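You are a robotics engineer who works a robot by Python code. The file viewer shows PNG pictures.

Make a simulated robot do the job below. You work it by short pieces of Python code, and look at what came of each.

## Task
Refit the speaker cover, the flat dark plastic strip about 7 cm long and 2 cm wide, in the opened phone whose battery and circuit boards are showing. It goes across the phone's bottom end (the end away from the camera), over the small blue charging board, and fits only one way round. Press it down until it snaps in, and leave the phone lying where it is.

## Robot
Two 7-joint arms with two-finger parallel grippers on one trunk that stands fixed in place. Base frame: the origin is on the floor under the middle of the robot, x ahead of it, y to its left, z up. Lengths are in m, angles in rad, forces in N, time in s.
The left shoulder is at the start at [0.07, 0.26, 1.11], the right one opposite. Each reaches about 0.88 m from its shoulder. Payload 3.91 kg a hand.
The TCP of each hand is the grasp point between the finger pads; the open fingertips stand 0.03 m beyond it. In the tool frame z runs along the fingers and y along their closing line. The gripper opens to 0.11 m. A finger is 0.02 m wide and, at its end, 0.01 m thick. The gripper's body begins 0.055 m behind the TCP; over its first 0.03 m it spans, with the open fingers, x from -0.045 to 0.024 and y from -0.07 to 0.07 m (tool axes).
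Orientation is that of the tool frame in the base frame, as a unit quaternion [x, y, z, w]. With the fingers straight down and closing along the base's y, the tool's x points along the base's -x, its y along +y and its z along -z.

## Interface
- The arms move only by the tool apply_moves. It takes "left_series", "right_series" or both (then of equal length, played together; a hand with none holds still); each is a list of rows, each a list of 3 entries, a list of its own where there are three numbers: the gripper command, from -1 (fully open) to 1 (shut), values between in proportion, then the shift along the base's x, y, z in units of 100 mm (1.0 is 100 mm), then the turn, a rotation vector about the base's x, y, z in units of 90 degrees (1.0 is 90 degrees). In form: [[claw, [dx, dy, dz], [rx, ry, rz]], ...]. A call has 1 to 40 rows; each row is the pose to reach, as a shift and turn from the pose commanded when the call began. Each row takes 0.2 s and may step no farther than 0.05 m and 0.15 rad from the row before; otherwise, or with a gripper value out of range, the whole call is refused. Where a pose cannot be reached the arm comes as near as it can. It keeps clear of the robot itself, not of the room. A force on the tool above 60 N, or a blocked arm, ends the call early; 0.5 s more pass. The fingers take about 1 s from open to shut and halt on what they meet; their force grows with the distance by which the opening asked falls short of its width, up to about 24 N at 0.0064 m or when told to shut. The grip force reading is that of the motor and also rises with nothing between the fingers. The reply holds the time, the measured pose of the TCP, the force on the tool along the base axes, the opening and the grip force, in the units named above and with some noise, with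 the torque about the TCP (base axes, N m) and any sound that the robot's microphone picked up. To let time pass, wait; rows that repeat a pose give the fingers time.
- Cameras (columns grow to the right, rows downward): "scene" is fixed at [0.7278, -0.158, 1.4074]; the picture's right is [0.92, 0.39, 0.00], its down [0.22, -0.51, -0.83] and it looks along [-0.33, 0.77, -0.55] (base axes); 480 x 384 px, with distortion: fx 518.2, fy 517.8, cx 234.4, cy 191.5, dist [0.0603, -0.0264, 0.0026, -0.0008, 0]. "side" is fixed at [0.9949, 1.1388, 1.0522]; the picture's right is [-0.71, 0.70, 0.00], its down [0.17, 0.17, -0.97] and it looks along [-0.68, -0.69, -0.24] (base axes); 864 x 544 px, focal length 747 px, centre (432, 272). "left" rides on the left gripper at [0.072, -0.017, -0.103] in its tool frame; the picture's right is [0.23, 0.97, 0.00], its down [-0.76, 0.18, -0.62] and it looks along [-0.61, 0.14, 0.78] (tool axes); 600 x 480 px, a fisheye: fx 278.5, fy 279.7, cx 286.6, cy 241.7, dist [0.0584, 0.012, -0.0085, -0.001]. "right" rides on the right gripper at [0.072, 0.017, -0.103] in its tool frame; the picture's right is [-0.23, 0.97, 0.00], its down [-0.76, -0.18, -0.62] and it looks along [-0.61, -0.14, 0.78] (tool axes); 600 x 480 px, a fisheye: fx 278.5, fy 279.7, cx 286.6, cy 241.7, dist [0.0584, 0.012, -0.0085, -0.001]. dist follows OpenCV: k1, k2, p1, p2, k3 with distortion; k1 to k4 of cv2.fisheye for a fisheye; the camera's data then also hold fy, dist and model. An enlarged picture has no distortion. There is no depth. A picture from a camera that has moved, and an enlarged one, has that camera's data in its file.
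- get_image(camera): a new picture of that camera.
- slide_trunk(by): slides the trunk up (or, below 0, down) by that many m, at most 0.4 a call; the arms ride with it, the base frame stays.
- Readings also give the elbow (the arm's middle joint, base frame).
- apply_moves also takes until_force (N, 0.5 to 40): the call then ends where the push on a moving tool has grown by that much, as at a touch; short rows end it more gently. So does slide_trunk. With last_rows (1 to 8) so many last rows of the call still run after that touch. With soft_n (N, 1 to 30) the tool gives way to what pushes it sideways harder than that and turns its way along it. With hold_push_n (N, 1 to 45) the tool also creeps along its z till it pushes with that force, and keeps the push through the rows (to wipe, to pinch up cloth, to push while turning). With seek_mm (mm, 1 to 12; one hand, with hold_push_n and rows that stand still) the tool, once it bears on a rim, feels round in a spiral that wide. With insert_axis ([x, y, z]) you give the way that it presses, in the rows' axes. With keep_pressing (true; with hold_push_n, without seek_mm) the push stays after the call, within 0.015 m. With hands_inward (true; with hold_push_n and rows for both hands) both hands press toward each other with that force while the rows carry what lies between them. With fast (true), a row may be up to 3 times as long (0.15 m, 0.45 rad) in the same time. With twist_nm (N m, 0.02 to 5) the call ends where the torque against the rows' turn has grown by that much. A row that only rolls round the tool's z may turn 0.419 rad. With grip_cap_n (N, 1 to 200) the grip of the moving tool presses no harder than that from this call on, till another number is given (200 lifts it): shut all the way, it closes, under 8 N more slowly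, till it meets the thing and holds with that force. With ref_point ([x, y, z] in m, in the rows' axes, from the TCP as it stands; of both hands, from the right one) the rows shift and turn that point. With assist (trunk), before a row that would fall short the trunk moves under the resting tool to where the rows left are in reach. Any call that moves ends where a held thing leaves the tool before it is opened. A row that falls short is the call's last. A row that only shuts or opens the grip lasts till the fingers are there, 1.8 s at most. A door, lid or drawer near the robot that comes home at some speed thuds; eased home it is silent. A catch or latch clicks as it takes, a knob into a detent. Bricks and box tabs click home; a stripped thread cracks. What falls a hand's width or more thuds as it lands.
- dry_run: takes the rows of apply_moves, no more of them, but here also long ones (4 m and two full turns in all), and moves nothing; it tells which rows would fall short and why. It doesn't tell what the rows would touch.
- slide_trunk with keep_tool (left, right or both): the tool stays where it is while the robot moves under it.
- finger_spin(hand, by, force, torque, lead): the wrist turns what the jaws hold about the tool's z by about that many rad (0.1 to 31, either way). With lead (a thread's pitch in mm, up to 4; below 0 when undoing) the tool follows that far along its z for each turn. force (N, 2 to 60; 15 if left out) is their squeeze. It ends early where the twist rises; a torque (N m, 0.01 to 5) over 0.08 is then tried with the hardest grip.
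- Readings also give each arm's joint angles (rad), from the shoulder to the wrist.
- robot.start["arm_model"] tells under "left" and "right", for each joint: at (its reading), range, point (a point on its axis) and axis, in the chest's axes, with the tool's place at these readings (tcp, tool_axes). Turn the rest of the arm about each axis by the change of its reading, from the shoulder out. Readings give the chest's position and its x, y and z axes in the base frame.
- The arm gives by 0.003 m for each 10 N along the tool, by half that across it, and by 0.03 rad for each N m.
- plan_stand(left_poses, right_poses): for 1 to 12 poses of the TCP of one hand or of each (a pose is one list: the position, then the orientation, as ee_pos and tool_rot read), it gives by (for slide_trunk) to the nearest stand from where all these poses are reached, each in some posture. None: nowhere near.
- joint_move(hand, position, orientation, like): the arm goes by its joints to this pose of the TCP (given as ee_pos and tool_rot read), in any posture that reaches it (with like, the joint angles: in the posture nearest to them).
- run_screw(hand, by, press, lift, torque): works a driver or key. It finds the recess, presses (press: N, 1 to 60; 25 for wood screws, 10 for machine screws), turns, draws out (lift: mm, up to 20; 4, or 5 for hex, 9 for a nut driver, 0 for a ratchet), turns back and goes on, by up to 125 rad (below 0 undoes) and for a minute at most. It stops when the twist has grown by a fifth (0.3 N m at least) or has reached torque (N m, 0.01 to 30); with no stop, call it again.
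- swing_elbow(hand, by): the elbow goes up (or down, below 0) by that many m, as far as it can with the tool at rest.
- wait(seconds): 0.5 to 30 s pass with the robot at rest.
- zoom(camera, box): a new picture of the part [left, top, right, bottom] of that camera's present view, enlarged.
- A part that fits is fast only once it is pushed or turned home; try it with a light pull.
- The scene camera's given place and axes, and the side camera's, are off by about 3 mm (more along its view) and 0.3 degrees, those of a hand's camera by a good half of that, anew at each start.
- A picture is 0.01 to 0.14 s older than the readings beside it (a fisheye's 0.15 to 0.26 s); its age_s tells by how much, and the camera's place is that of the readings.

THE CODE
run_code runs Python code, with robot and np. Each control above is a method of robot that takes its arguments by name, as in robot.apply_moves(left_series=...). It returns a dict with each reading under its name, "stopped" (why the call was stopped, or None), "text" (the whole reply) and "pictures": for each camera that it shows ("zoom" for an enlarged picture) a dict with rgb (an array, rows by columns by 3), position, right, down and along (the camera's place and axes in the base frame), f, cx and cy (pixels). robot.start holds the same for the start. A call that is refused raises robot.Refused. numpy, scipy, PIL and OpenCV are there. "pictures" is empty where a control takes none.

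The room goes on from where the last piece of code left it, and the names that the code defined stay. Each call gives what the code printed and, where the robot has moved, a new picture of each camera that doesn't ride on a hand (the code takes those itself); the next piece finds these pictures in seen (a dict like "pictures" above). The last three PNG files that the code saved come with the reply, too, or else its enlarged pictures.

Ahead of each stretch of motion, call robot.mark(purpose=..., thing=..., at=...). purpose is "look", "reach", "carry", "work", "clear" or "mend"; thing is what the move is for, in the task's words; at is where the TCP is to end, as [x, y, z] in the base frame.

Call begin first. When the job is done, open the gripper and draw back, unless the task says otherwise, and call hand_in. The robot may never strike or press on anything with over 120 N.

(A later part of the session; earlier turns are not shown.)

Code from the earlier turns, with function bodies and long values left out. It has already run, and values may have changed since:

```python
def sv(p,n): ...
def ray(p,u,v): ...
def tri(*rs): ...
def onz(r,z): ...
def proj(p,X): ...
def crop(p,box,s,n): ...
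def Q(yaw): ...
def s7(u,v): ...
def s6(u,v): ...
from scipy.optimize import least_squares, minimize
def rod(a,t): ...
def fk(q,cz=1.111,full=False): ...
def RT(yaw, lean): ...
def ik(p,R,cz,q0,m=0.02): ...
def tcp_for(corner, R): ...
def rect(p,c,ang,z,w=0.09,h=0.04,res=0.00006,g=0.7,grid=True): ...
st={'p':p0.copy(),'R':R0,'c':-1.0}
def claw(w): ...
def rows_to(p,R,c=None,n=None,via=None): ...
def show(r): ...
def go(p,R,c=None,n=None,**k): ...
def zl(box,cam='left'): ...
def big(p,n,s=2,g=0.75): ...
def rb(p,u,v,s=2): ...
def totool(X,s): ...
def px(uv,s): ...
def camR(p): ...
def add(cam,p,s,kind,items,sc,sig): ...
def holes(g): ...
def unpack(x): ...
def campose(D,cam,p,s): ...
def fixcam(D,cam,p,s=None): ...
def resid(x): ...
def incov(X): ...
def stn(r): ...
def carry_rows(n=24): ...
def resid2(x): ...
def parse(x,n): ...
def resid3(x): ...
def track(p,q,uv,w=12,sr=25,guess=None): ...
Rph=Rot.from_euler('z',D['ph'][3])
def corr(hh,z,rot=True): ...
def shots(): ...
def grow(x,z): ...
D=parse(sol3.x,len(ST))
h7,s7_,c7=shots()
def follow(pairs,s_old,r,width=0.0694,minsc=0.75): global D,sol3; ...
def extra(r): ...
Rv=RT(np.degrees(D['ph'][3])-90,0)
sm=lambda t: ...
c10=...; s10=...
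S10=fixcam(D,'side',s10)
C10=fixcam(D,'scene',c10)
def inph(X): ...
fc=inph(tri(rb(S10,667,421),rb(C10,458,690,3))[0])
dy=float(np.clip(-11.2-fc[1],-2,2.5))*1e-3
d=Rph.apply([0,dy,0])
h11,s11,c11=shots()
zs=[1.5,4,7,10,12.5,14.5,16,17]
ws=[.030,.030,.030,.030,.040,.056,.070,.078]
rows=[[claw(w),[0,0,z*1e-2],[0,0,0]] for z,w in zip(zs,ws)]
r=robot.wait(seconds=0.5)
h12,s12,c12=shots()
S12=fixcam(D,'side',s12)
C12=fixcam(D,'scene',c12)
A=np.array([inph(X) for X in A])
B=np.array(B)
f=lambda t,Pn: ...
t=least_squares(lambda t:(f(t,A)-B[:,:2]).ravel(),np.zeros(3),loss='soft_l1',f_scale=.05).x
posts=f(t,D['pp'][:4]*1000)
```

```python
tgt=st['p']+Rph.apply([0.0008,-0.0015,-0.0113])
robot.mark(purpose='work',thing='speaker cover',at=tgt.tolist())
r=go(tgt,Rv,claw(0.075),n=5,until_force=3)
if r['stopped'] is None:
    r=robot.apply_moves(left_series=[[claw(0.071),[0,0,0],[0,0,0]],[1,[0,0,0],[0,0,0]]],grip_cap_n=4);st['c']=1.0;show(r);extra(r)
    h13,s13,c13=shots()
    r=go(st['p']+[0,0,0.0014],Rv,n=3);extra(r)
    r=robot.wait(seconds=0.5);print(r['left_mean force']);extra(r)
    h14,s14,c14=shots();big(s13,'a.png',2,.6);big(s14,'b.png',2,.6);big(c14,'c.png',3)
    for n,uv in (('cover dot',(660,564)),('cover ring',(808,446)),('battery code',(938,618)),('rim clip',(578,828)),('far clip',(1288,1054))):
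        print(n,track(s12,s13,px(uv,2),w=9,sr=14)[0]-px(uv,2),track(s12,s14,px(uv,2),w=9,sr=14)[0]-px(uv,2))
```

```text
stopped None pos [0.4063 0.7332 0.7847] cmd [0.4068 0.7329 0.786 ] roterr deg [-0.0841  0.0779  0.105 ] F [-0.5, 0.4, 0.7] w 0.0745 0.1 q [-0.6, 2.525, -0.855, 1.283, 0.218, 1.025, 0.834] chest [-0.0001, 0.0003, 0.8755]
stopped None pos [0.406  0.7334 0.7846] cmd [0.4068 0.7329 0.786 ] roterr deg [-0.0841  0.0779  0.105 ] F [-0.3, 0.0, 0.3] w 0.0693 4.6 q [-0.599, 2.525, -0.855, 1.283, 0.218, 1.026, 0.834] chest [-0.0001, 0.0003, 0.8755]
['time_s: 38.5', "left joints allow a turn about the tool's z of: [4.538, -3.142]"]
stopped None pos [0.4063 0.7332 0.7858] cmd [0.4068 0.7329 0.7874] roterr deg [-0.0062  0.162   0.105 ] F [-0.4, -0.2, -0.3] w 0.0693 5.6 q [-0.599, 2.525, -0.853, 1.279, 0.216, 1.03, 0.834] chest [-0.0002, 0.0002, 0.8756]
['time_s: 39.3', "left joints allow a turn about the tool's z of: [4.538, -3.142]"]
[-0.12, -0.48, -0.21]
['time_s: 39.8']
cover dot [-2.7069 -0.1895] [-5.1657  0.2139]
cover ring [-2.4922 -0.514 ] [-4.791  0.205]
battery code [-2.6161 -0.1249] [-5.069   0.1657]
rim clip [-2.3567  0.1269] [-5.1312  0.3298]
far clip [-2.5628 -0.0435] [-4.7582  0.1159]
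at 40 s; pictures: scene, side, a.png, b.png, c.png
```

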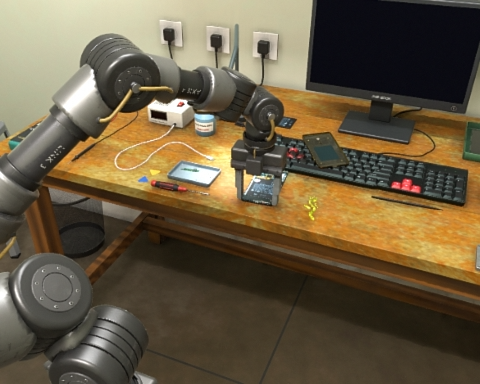

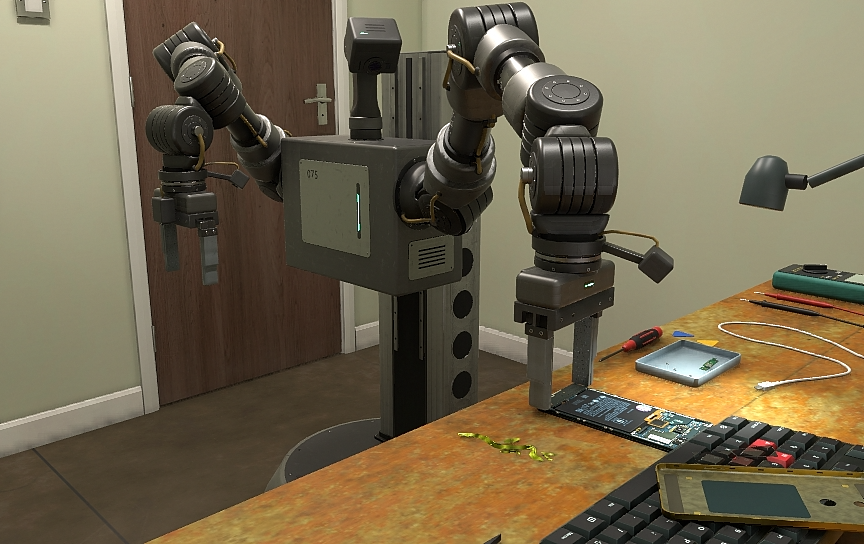

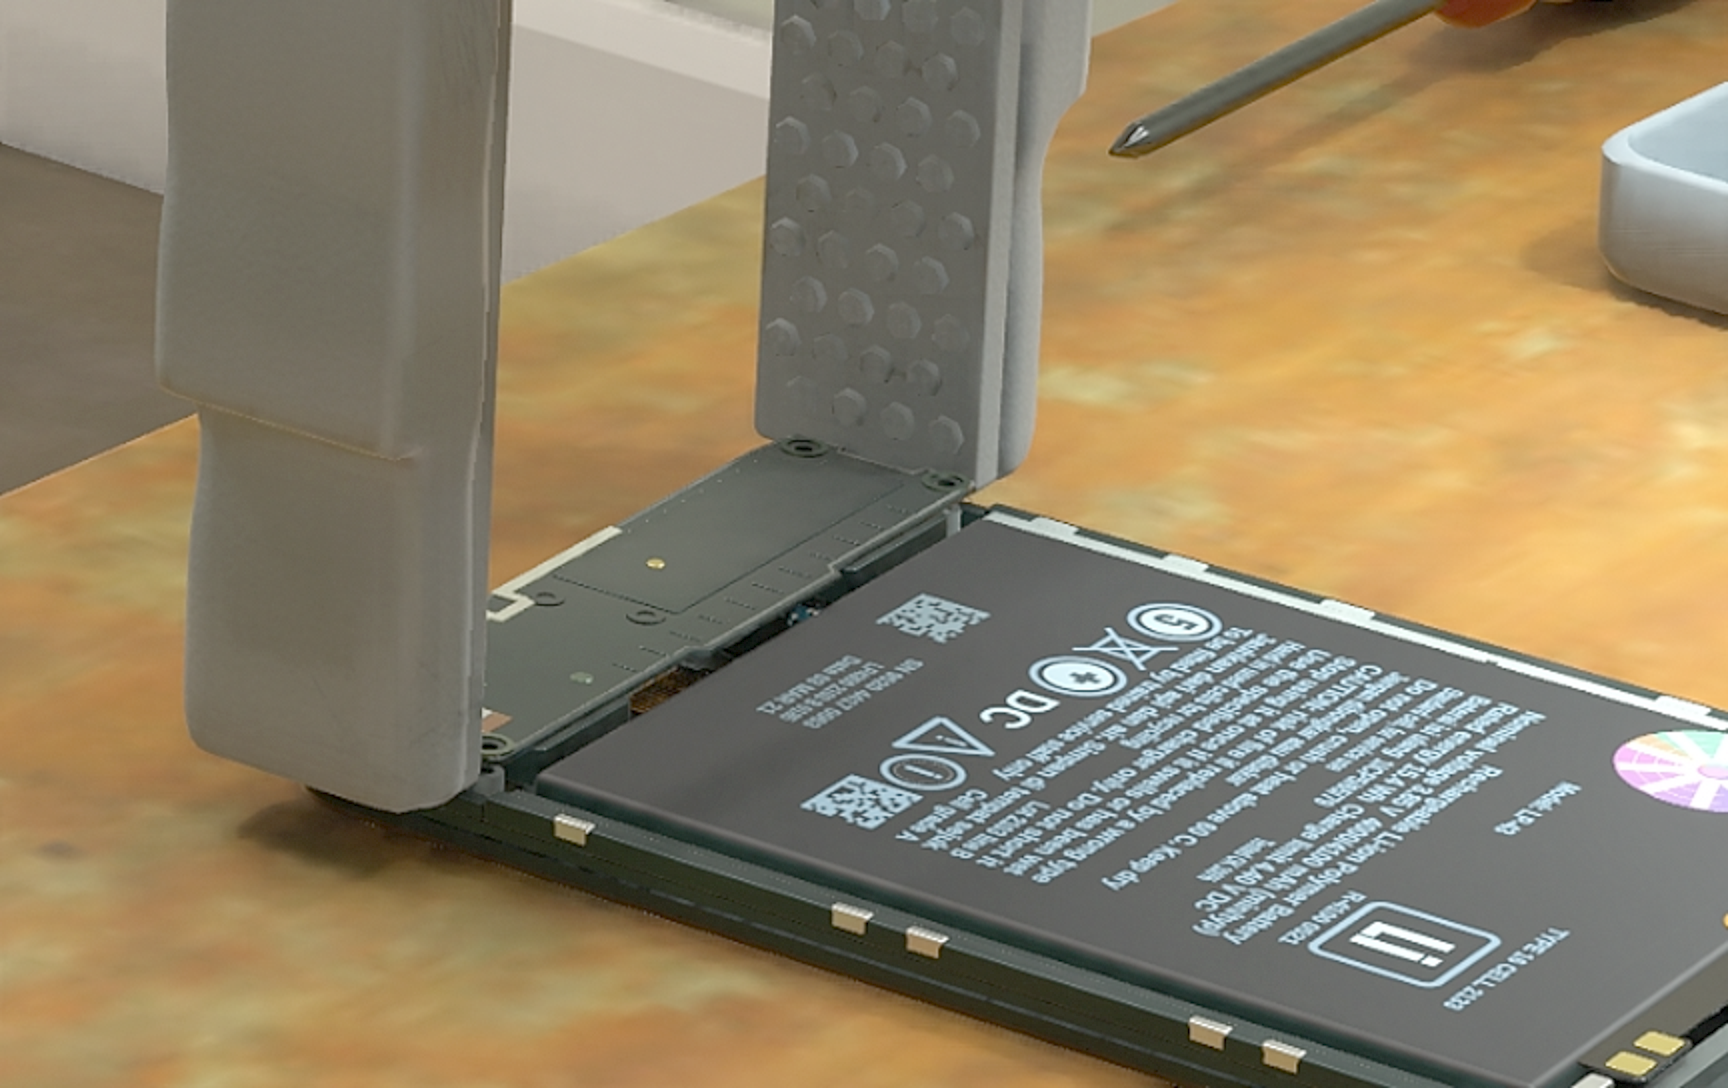

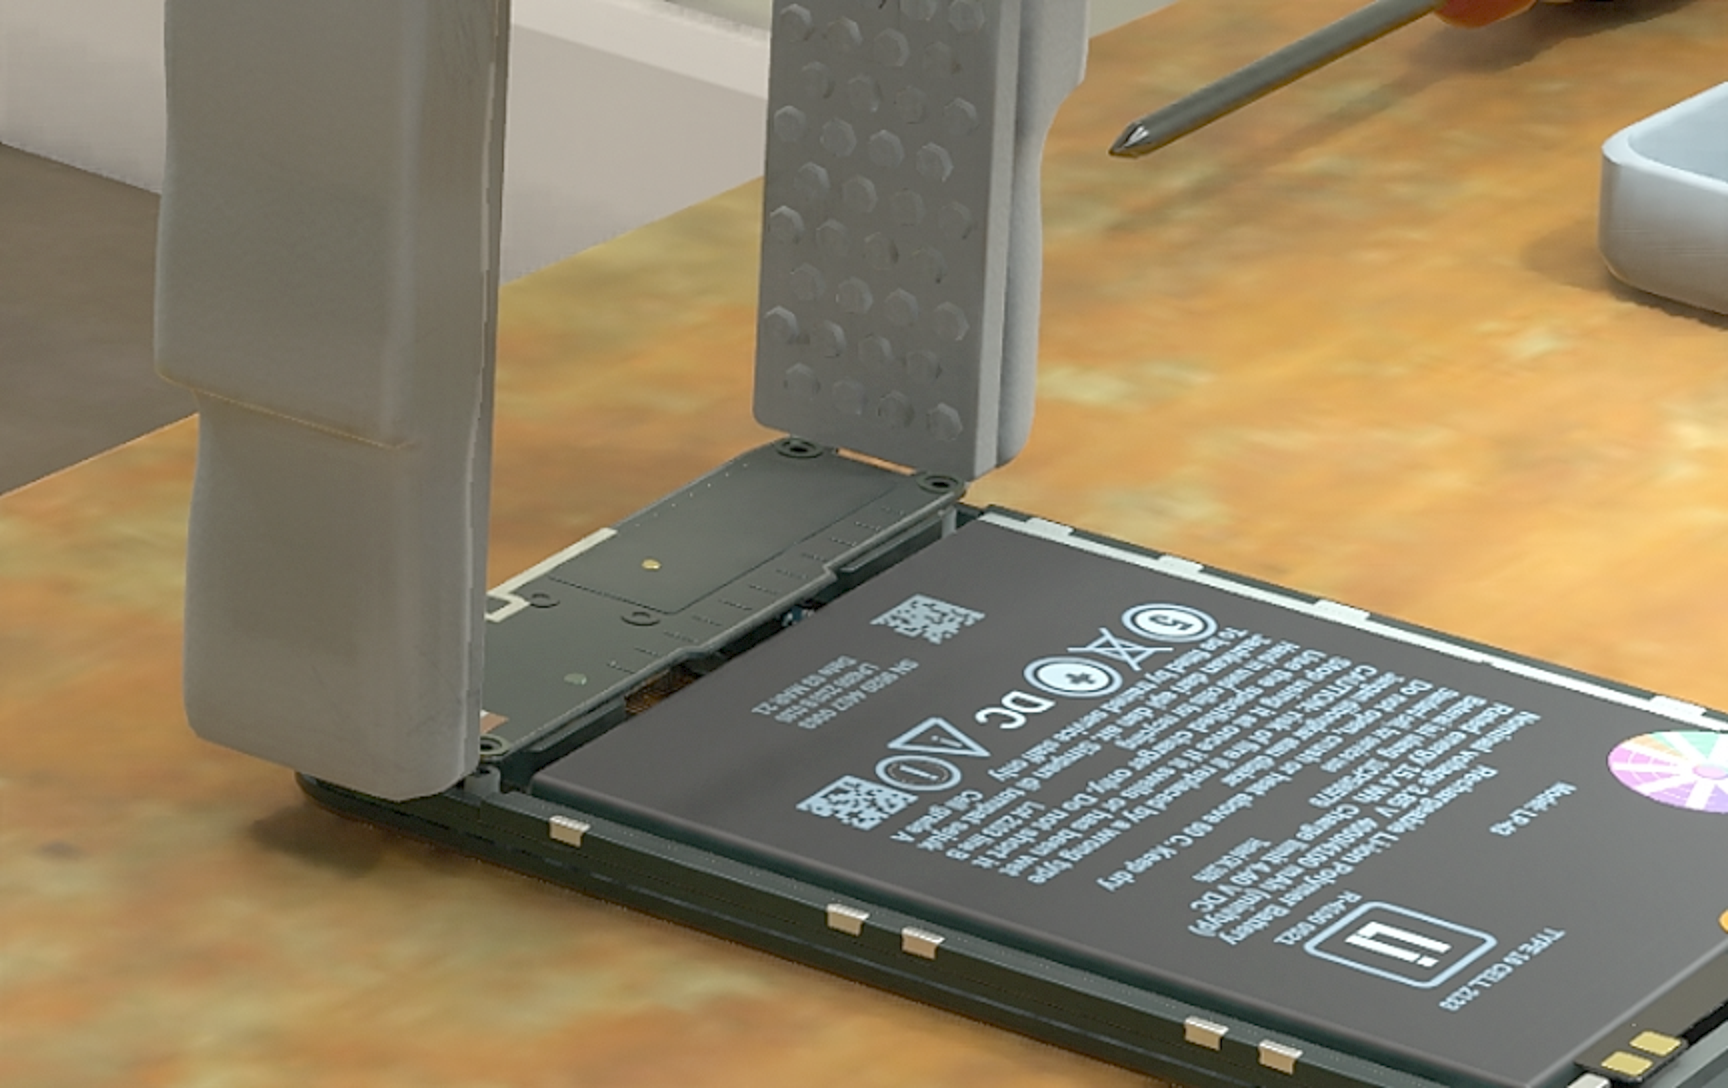

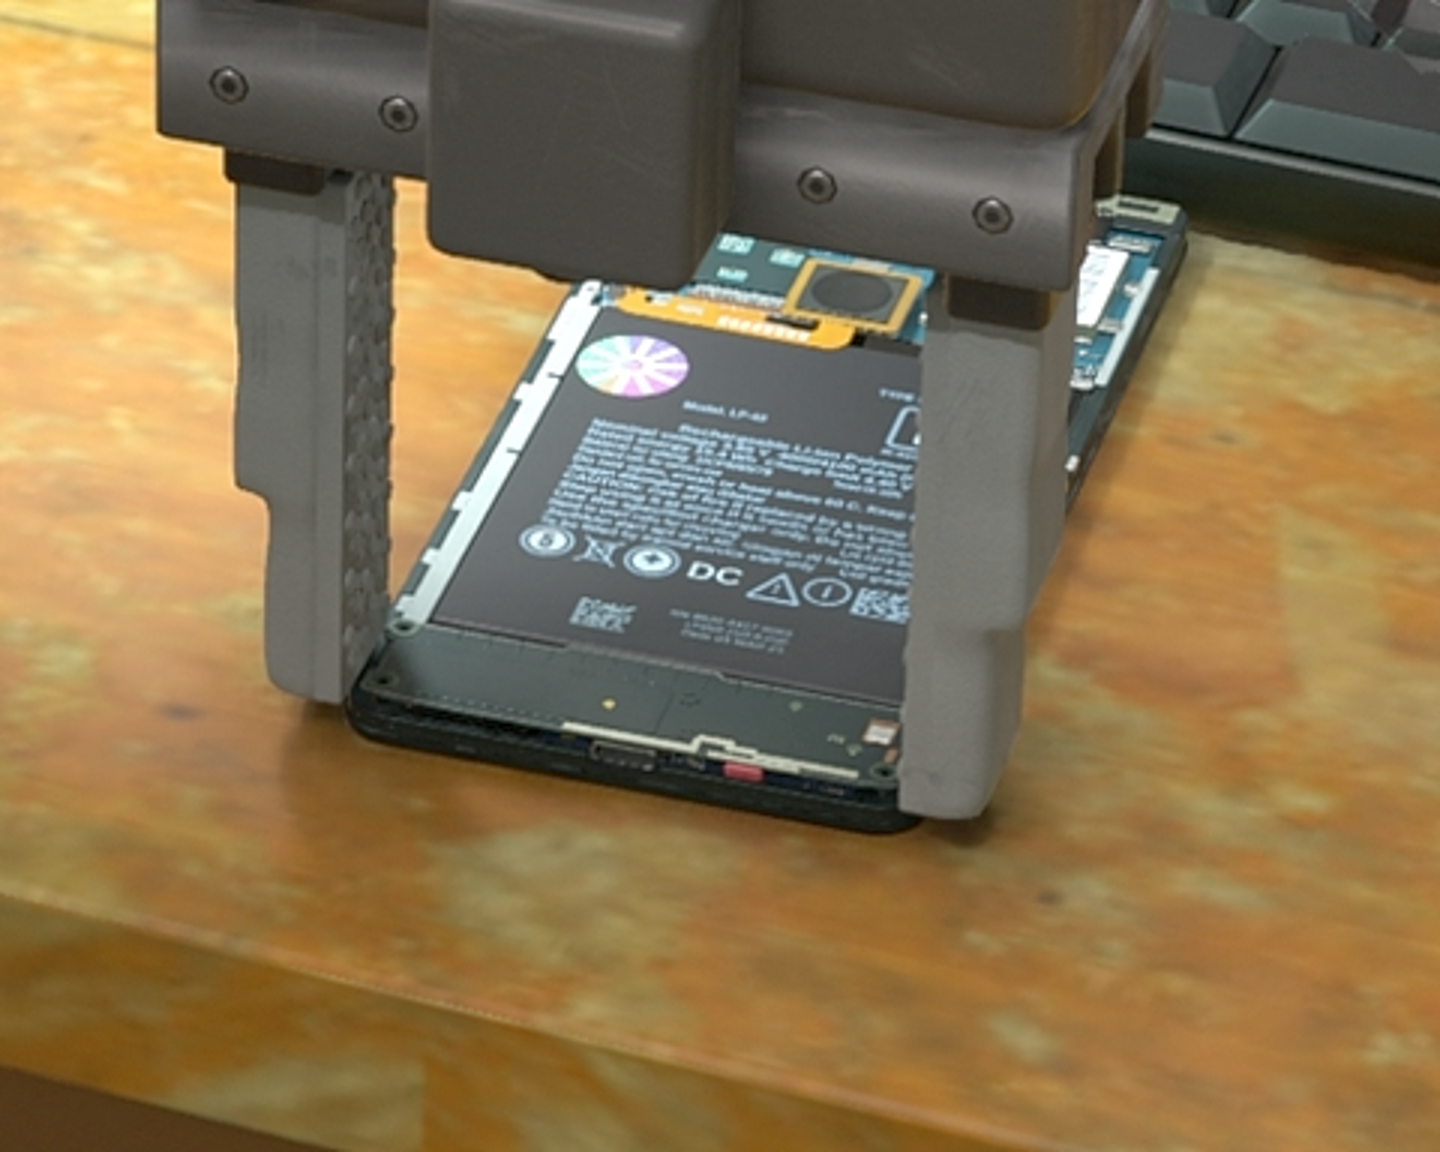

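```python
tgt=st['p']+[0.0,-0.06,0.085]
rows=[[claw(0.074),[0,0,0],[0,0,0]],[claw(0.080),[0,0,0.003],[0,0,0]]]
n=9
for i in range(1,n+1):
    t=i/n
    rows.append([claw(0.080+0.03*sm(t*1.5)),[0,-0.6*sm((t-0.2)/0.8),0.003+0.847*sm(t)],[0,0,0]])
d=robot.dry_run(left_series=rows);print(d['text'])
if 'short' not in d['text']:
    robot.mark(purpose='clear',thing='speaker cover',at=tgt.tolist())
    r=robot.apply_moves(left_series=rows);st['p']=tgt;st['c']=-1;show(r);extra(r)
    s15=zl([515,350,645,432],'side');c15=zl([222,160,302,224],'scene');big(s15,'a.png',2,.6);big(c15,'b.png',3)
    for n_,uv in (('cover dot',(660,564)),('cover ring',(808,446)),('cover ring',(493,743)),('cover ring',(950,483)),('battery code',(938,618)),('rim clip',(578,828)),('far clip',(1288,1054))):
        print(n_,track(s12,s15,px(uv,2),w=9,sr=14)[0]-px(uv,2))
```

```text
every row is in reach
stopped None pos [0.4059 0.6743 0.8721] cmd [0.4068 0.6729 0.8724] roterr deg [-0.0841  0.0779  0.105 ] F [-0.4, 0.1, -0.5] w 0.1082 0.2 q [-0.346, 2.559, -0.476, 1.36, -0.7, 1.08, 0.333] chest [0.0005, 0.0006, 0.8766]
['time_s: 43.0', "left joints allow a turn about the tool's z of: [3.316, -3.142]"]
cover dot [-5.7986  0.2321]
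cover ring [-5.8366  0.2485]
cover ring [-5.0879  0.6336]
cover ring [-5.8233  0.1373]
battery code [-5.44    0.2778]
rim clip [-4.7107  0.6495]
far clip [-5.007   0.2039]
at 43 s; pictures: scene, side, a.png, b.png
```

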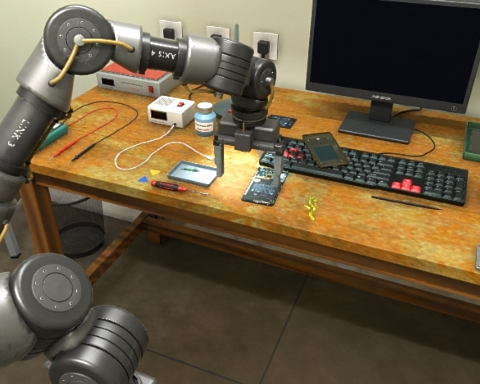

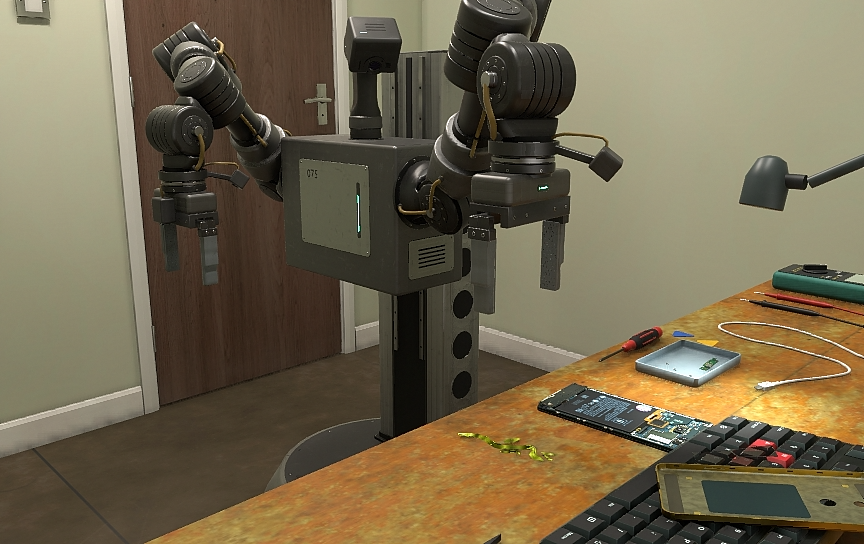

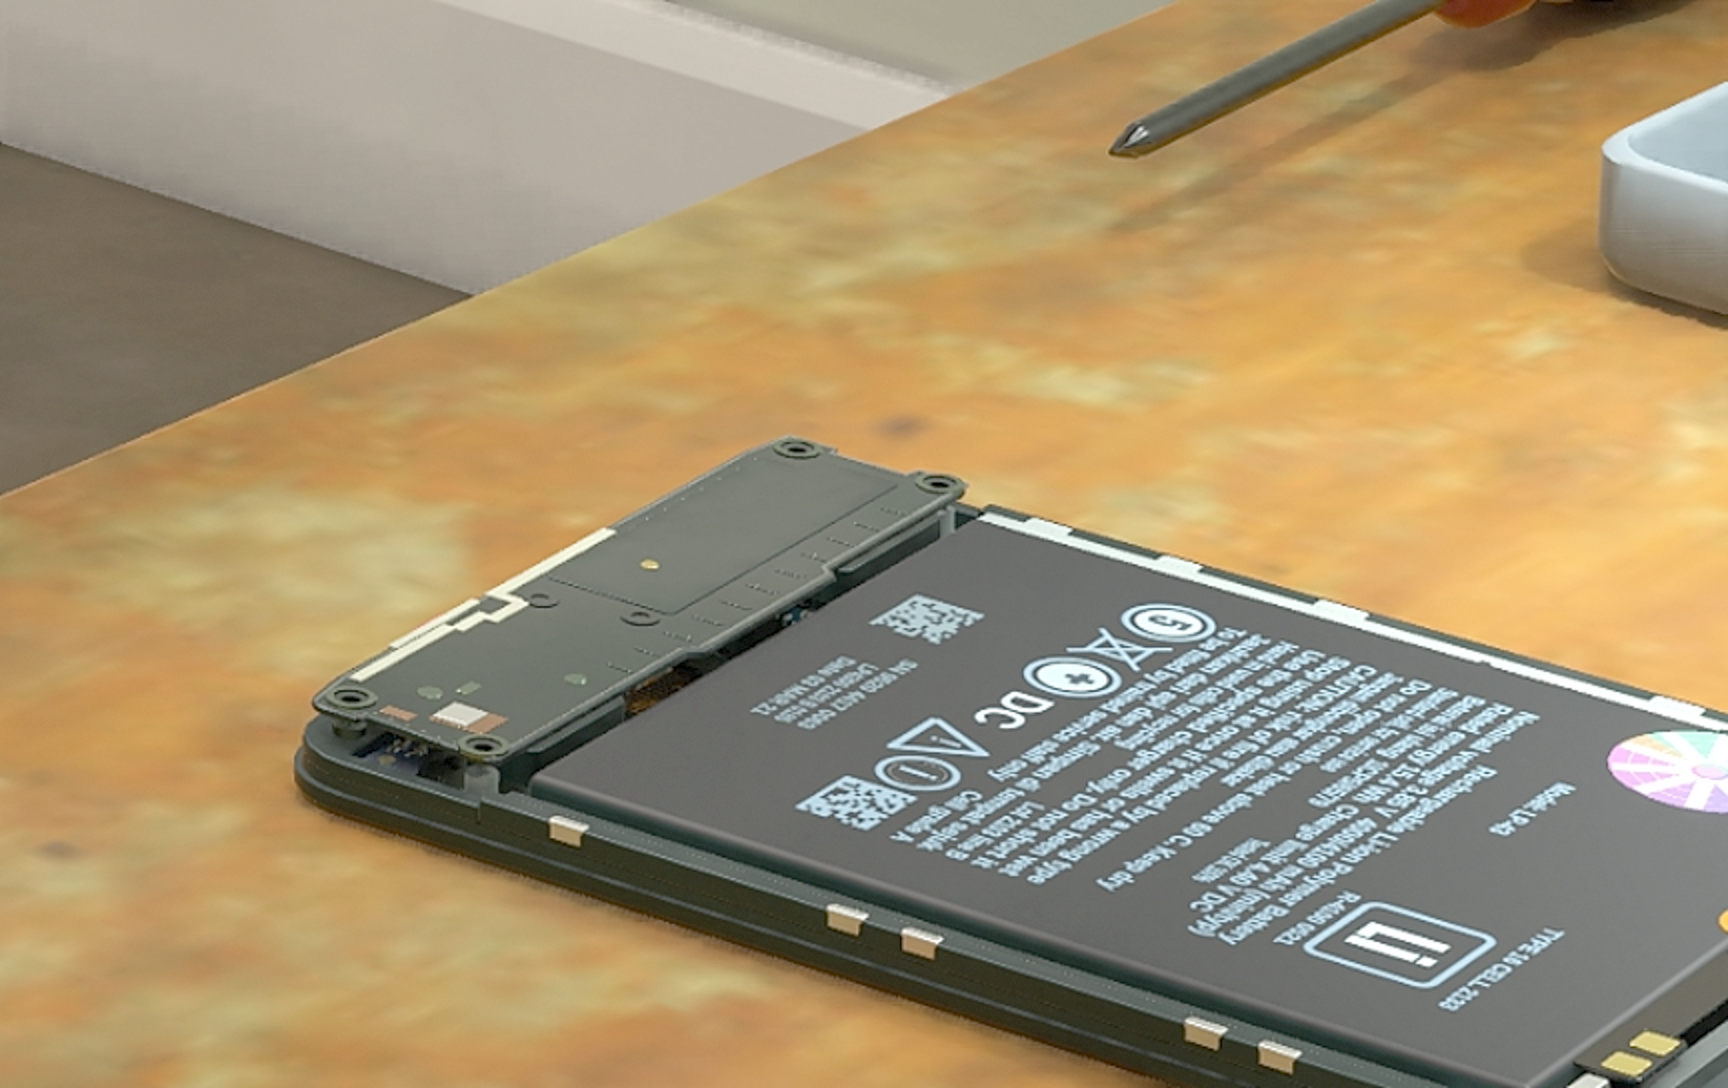

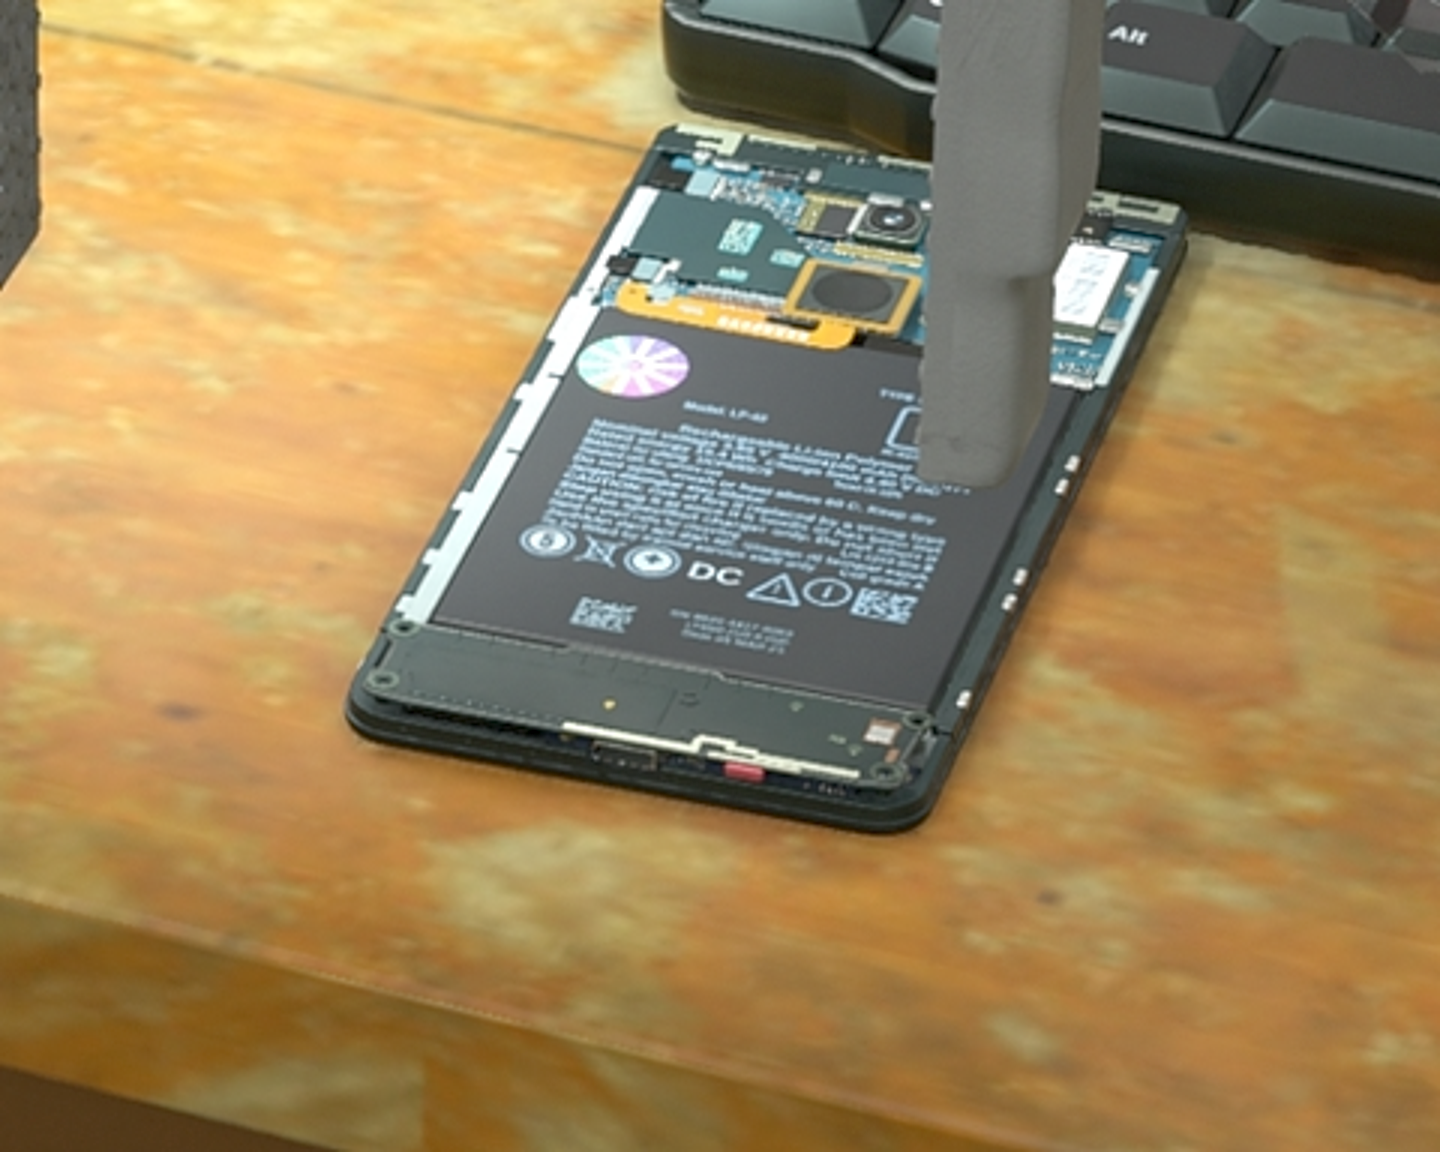

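Request:
hand_in()

```text
Handed in.
```

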